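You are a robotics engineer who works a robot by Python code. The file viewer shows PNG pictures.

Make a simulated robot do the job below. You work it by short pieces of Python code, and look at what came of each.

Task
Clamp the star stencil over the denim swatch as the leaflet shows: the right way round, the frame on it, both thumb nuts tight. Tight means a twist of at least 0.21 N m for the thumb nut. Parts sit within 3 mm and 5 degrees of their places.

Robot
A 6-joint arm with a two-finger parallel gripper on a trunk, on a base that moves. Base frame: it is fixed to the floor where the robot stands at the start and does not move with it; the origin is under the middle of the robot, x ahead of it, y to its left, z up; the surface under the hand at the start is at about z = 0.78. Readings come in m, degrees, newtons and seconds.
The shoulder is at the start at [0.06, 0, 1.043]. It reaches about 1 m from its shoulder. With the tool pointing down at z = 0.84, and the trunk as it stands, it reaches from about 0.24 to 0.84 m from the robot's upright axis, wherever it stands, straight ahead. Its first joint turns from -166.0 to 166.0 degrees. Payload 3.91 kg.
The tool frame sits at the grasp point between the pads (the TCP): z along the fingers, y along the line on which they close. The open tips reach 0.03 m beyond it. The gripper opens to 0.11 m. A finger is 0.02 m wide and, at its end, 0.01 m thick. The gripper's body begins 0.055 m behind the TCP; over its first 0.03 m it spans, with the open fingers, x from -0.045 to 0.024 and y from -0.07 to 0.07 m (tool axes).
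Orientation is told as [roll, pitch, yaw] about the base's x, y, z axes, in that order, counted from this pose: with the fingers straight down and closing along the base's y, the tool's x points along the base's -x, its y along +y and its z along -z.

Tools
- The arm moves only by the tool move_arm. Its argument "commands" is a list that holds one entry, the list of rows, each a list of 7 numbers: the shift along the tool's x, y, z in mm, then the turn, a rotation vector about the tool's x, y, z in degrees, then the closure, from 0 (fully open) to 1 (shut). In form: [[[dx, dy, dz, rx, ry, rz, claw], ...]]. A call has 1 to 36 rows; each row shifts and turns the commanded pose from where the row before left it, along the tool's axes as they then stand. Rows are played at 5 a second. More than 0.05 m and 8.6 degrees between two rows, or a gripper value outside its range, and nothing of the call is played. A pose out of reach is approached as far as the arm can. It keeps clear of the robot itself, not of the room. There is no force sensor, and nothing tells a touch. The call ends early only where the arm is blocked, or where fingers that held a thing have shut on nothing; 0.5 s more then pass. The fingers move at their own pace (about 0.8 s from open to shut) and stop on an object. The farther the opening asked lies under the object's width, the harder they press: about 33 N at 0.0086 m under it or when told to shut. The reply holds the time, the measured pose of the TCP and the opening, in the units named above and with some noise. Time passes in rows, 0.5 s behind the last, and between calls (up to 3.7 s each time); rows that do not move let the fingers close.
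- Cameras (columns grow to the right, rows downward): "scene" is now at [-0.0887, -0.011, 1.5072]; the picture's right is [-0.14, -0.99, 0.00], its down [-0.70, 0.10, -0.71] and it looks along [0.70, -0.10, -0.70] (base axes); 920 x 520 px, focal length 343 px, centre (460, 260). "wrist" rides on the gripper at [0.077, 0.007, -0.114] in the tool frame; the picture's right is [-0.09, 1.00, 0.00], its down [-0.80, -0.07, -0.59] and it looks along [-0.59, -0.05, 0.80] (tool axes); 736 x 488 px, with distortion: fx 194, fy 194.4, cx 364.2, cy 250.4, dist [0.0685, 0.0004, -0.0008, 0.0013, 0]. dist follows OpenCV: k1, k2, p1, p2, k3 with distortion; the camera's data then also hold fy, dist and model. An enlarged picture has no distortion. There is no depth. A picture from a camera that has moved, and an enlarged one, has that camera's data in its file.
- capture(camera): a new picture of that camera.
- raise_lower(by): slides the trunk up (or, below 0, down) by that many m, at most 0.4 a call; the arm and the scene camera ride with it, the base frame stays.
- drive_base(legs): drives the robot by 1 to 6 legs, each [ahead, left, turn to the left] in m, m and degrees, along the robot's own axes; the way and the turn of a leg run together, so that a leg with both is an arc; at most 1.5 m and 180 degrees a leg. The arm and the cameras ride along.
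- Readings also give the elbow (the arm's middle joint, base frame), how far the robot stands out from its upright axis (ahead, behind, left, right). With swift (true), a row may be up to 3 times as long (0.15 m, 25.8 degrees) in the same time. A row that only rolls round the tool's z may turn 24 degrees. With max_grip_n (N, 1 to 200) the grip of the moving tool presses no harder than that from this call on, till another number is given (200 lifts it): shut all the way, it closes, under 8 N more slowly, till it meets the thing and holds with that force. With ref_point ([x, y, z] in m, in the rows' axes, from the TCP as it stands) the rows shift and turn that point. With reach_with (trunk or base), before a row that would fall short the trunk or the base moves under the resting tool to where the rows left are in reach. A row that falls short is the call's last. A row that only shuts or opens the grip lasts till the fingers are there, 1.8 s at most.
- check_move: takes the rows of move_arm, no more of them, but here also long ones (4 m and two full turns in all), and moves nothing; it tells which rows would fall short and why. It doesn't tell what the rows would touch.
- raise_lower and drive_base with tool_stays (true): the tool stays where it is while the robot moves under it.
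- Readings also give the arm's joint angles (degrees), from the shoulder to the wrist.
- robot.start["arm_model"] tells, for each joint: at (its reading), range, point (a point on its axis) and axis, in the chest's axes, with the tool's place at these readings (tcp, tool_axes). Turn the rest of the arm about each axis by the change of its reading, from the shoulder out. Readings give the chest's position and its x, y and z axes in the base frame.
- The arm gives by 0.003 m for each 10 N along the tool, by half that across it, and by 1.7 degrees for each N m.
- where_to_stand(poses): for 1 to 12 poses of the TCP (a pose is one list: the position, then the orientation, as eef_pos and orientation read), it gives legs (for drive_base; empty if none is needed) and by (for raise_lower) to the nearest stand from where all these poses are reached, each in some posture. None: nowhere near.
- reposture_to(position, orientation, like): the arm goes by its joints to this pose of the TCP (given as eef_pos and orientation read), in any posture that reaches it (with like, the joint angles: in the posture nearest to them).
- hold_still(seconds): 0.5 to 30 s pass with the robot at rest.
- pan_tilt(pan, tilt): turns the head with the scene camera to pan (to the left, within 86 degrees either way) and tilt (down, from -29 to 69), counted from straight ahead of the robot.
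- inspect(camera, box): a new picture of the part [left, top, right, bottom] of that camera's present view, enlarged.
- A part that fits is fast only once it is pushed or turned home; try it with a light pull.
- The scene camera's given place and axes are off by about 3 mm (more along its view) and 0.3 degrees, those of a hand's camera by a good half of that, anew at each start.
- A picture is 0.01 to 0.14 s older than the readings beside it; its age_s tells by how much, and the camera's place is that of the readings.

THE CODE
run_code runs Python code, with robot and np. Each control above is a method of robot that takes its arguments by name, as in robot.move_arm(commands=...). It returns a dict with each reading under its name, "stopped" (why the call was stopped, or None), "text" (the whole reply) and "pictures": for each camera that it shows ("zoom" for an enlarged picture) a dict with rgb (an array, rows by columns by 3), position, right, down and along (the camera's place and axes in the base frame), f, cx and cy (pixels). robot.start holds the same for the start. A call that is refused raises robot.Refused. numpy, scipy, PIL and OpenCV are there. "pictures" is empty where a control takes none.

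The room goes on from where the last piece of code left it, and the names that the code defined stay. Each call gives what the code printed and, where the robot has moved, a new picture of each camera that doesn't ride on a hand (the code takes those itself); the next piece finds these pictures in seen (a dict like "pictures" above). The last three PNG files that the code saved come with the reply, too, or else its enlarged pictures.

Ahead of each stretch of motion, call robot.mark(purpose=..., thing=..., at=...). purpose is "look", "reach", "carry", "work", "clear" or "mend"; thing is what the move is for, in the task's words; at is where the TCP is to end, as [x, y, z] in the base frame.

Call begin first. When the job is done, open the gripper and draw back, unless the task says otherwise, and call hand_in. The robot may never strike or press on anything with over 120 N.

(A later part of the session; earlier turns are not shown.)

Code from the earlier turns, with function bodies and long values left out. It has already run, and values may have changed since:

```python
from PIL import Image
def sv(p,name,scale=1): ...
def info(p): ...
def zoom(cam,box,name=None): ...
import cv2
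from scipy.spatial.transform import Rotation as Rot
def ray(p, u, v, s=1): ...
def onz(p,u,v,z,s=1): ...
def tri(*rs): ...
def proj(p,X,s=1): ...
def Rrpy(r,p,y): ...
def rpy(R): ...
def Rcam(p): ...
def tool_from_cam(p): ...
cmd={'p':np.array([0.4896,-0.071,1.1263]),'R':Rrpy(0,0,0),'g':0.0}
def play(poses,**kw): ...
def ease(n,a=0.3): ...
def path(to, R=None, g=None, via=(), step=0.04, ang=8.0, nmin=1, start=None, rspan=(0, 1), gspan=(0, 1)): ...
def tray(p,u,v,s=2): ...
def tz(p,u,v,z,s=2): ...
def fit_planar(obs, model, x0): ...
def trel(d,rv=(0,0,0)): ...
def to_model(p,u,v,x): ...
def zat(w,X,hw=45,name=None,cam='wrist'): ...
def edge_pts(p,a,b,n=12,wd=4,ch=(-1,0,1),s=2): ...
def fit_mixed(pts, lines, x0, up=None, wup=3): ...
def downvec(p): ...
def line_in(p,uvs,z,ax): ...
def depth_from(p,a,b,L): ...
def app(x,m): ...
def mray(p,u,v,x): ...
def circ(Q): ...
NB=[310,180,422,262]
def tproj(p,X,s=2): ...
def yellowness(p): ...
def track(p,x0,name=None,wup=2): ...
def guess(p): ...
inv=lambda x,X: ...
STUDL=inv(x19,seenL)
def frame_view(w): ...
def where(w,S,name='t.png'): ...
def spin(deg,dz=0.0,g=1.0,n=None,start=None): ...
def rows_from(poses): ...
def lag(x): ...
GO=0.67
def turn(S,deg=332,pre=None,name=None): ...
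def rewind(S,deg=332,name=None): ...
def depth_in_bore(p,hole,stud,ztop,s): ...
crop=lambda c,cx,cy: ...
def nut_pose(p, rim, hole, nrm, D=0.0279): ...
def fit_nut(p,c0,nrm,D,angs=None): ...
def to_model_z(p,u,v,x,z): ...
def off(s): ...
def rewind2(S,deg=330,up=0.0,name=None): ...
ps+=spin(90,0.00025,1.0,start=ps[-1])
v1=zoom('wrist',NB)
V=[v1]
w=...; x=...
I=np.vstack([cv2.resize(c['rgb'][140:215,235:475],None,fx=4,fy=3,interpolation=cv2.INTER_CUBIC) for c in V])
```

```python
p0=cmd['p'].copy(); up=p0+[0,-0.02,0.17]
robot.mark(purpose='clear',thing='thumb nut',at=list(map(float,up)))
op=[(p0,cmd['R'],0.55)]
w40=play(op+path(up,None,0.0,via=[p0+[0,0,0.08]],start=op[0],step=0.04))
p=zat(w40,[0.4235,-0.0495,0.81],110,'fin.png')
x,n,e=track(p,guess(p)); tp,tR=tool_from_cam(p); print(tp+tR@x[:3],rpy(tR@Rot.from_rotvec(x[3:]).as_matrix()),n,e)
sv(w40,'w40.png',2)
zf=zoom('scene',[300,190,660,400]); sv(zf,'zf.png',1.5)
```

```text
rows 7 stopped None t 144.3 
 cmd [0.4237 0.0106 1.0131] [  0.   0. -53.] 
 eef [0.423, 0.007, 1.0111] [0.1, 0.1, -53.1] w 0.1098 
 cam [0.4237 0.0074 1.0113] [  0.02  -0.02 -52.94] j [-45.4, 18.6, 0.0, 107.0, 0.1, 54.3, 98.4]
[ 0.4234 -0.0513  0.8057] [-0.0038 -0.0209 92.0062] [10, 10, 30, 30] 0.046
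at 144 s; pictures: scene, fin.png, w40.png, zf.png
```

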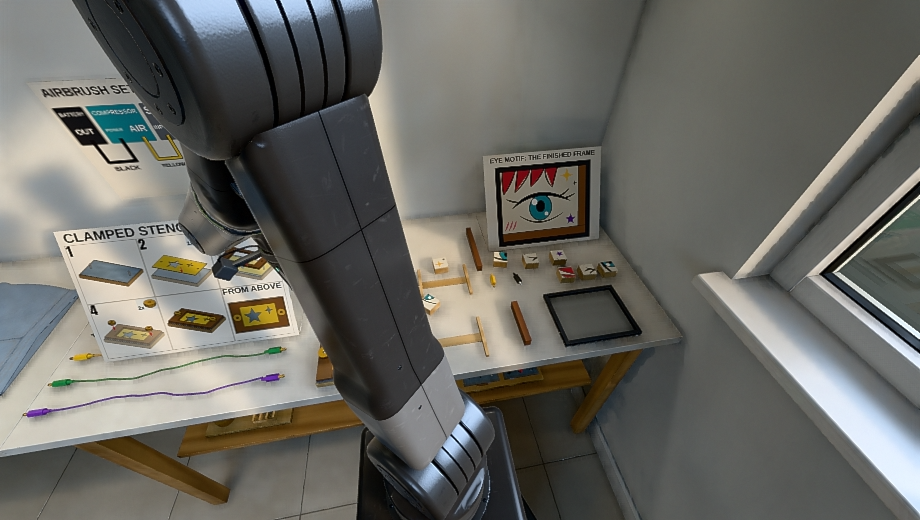

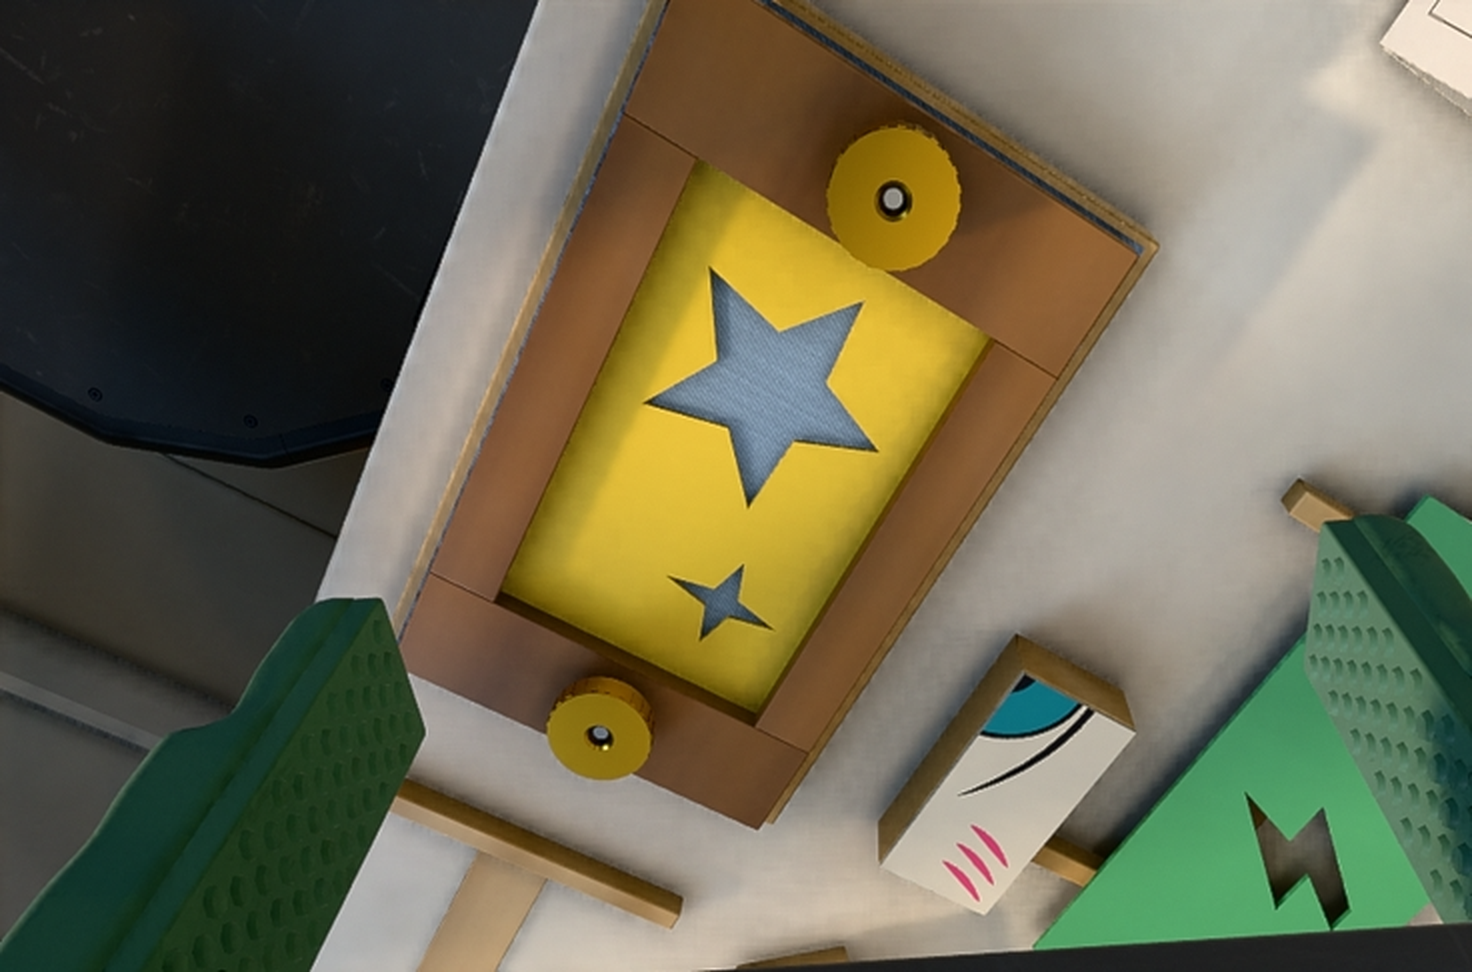

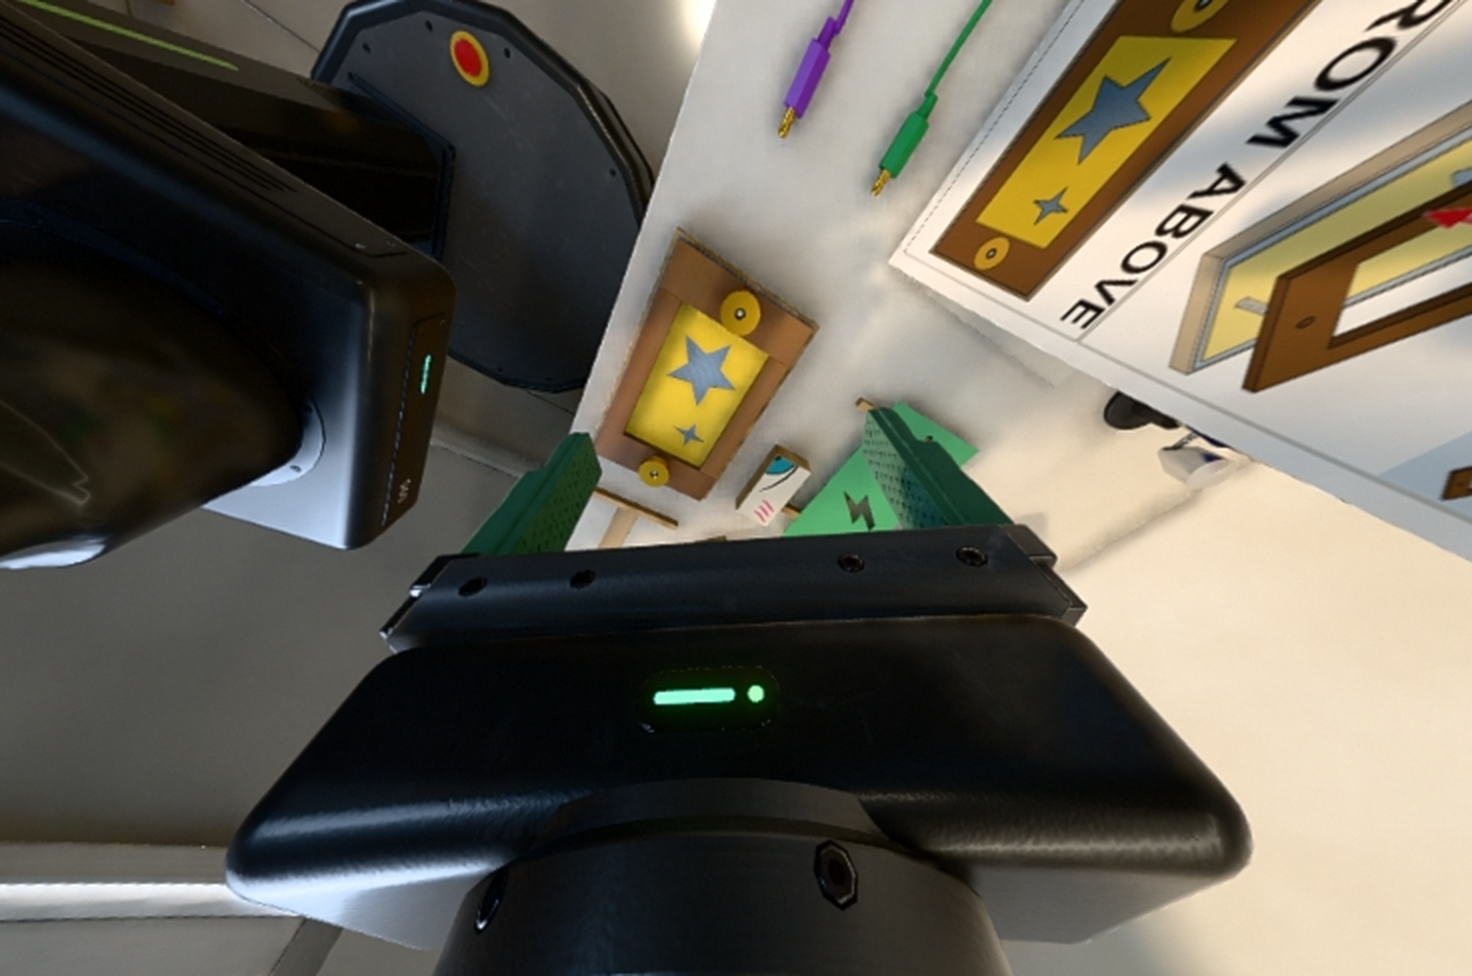

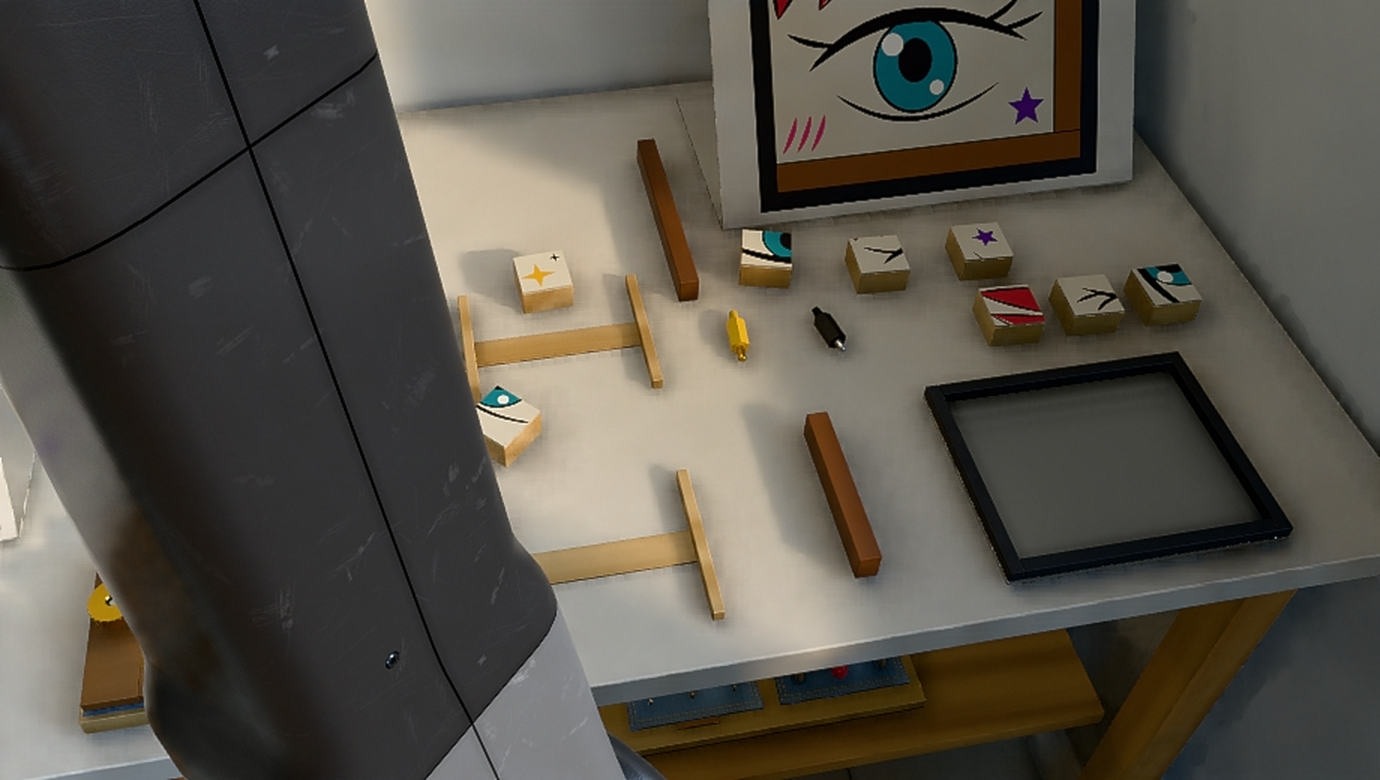

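Request:
hand_in()

```text
Handed in.
```

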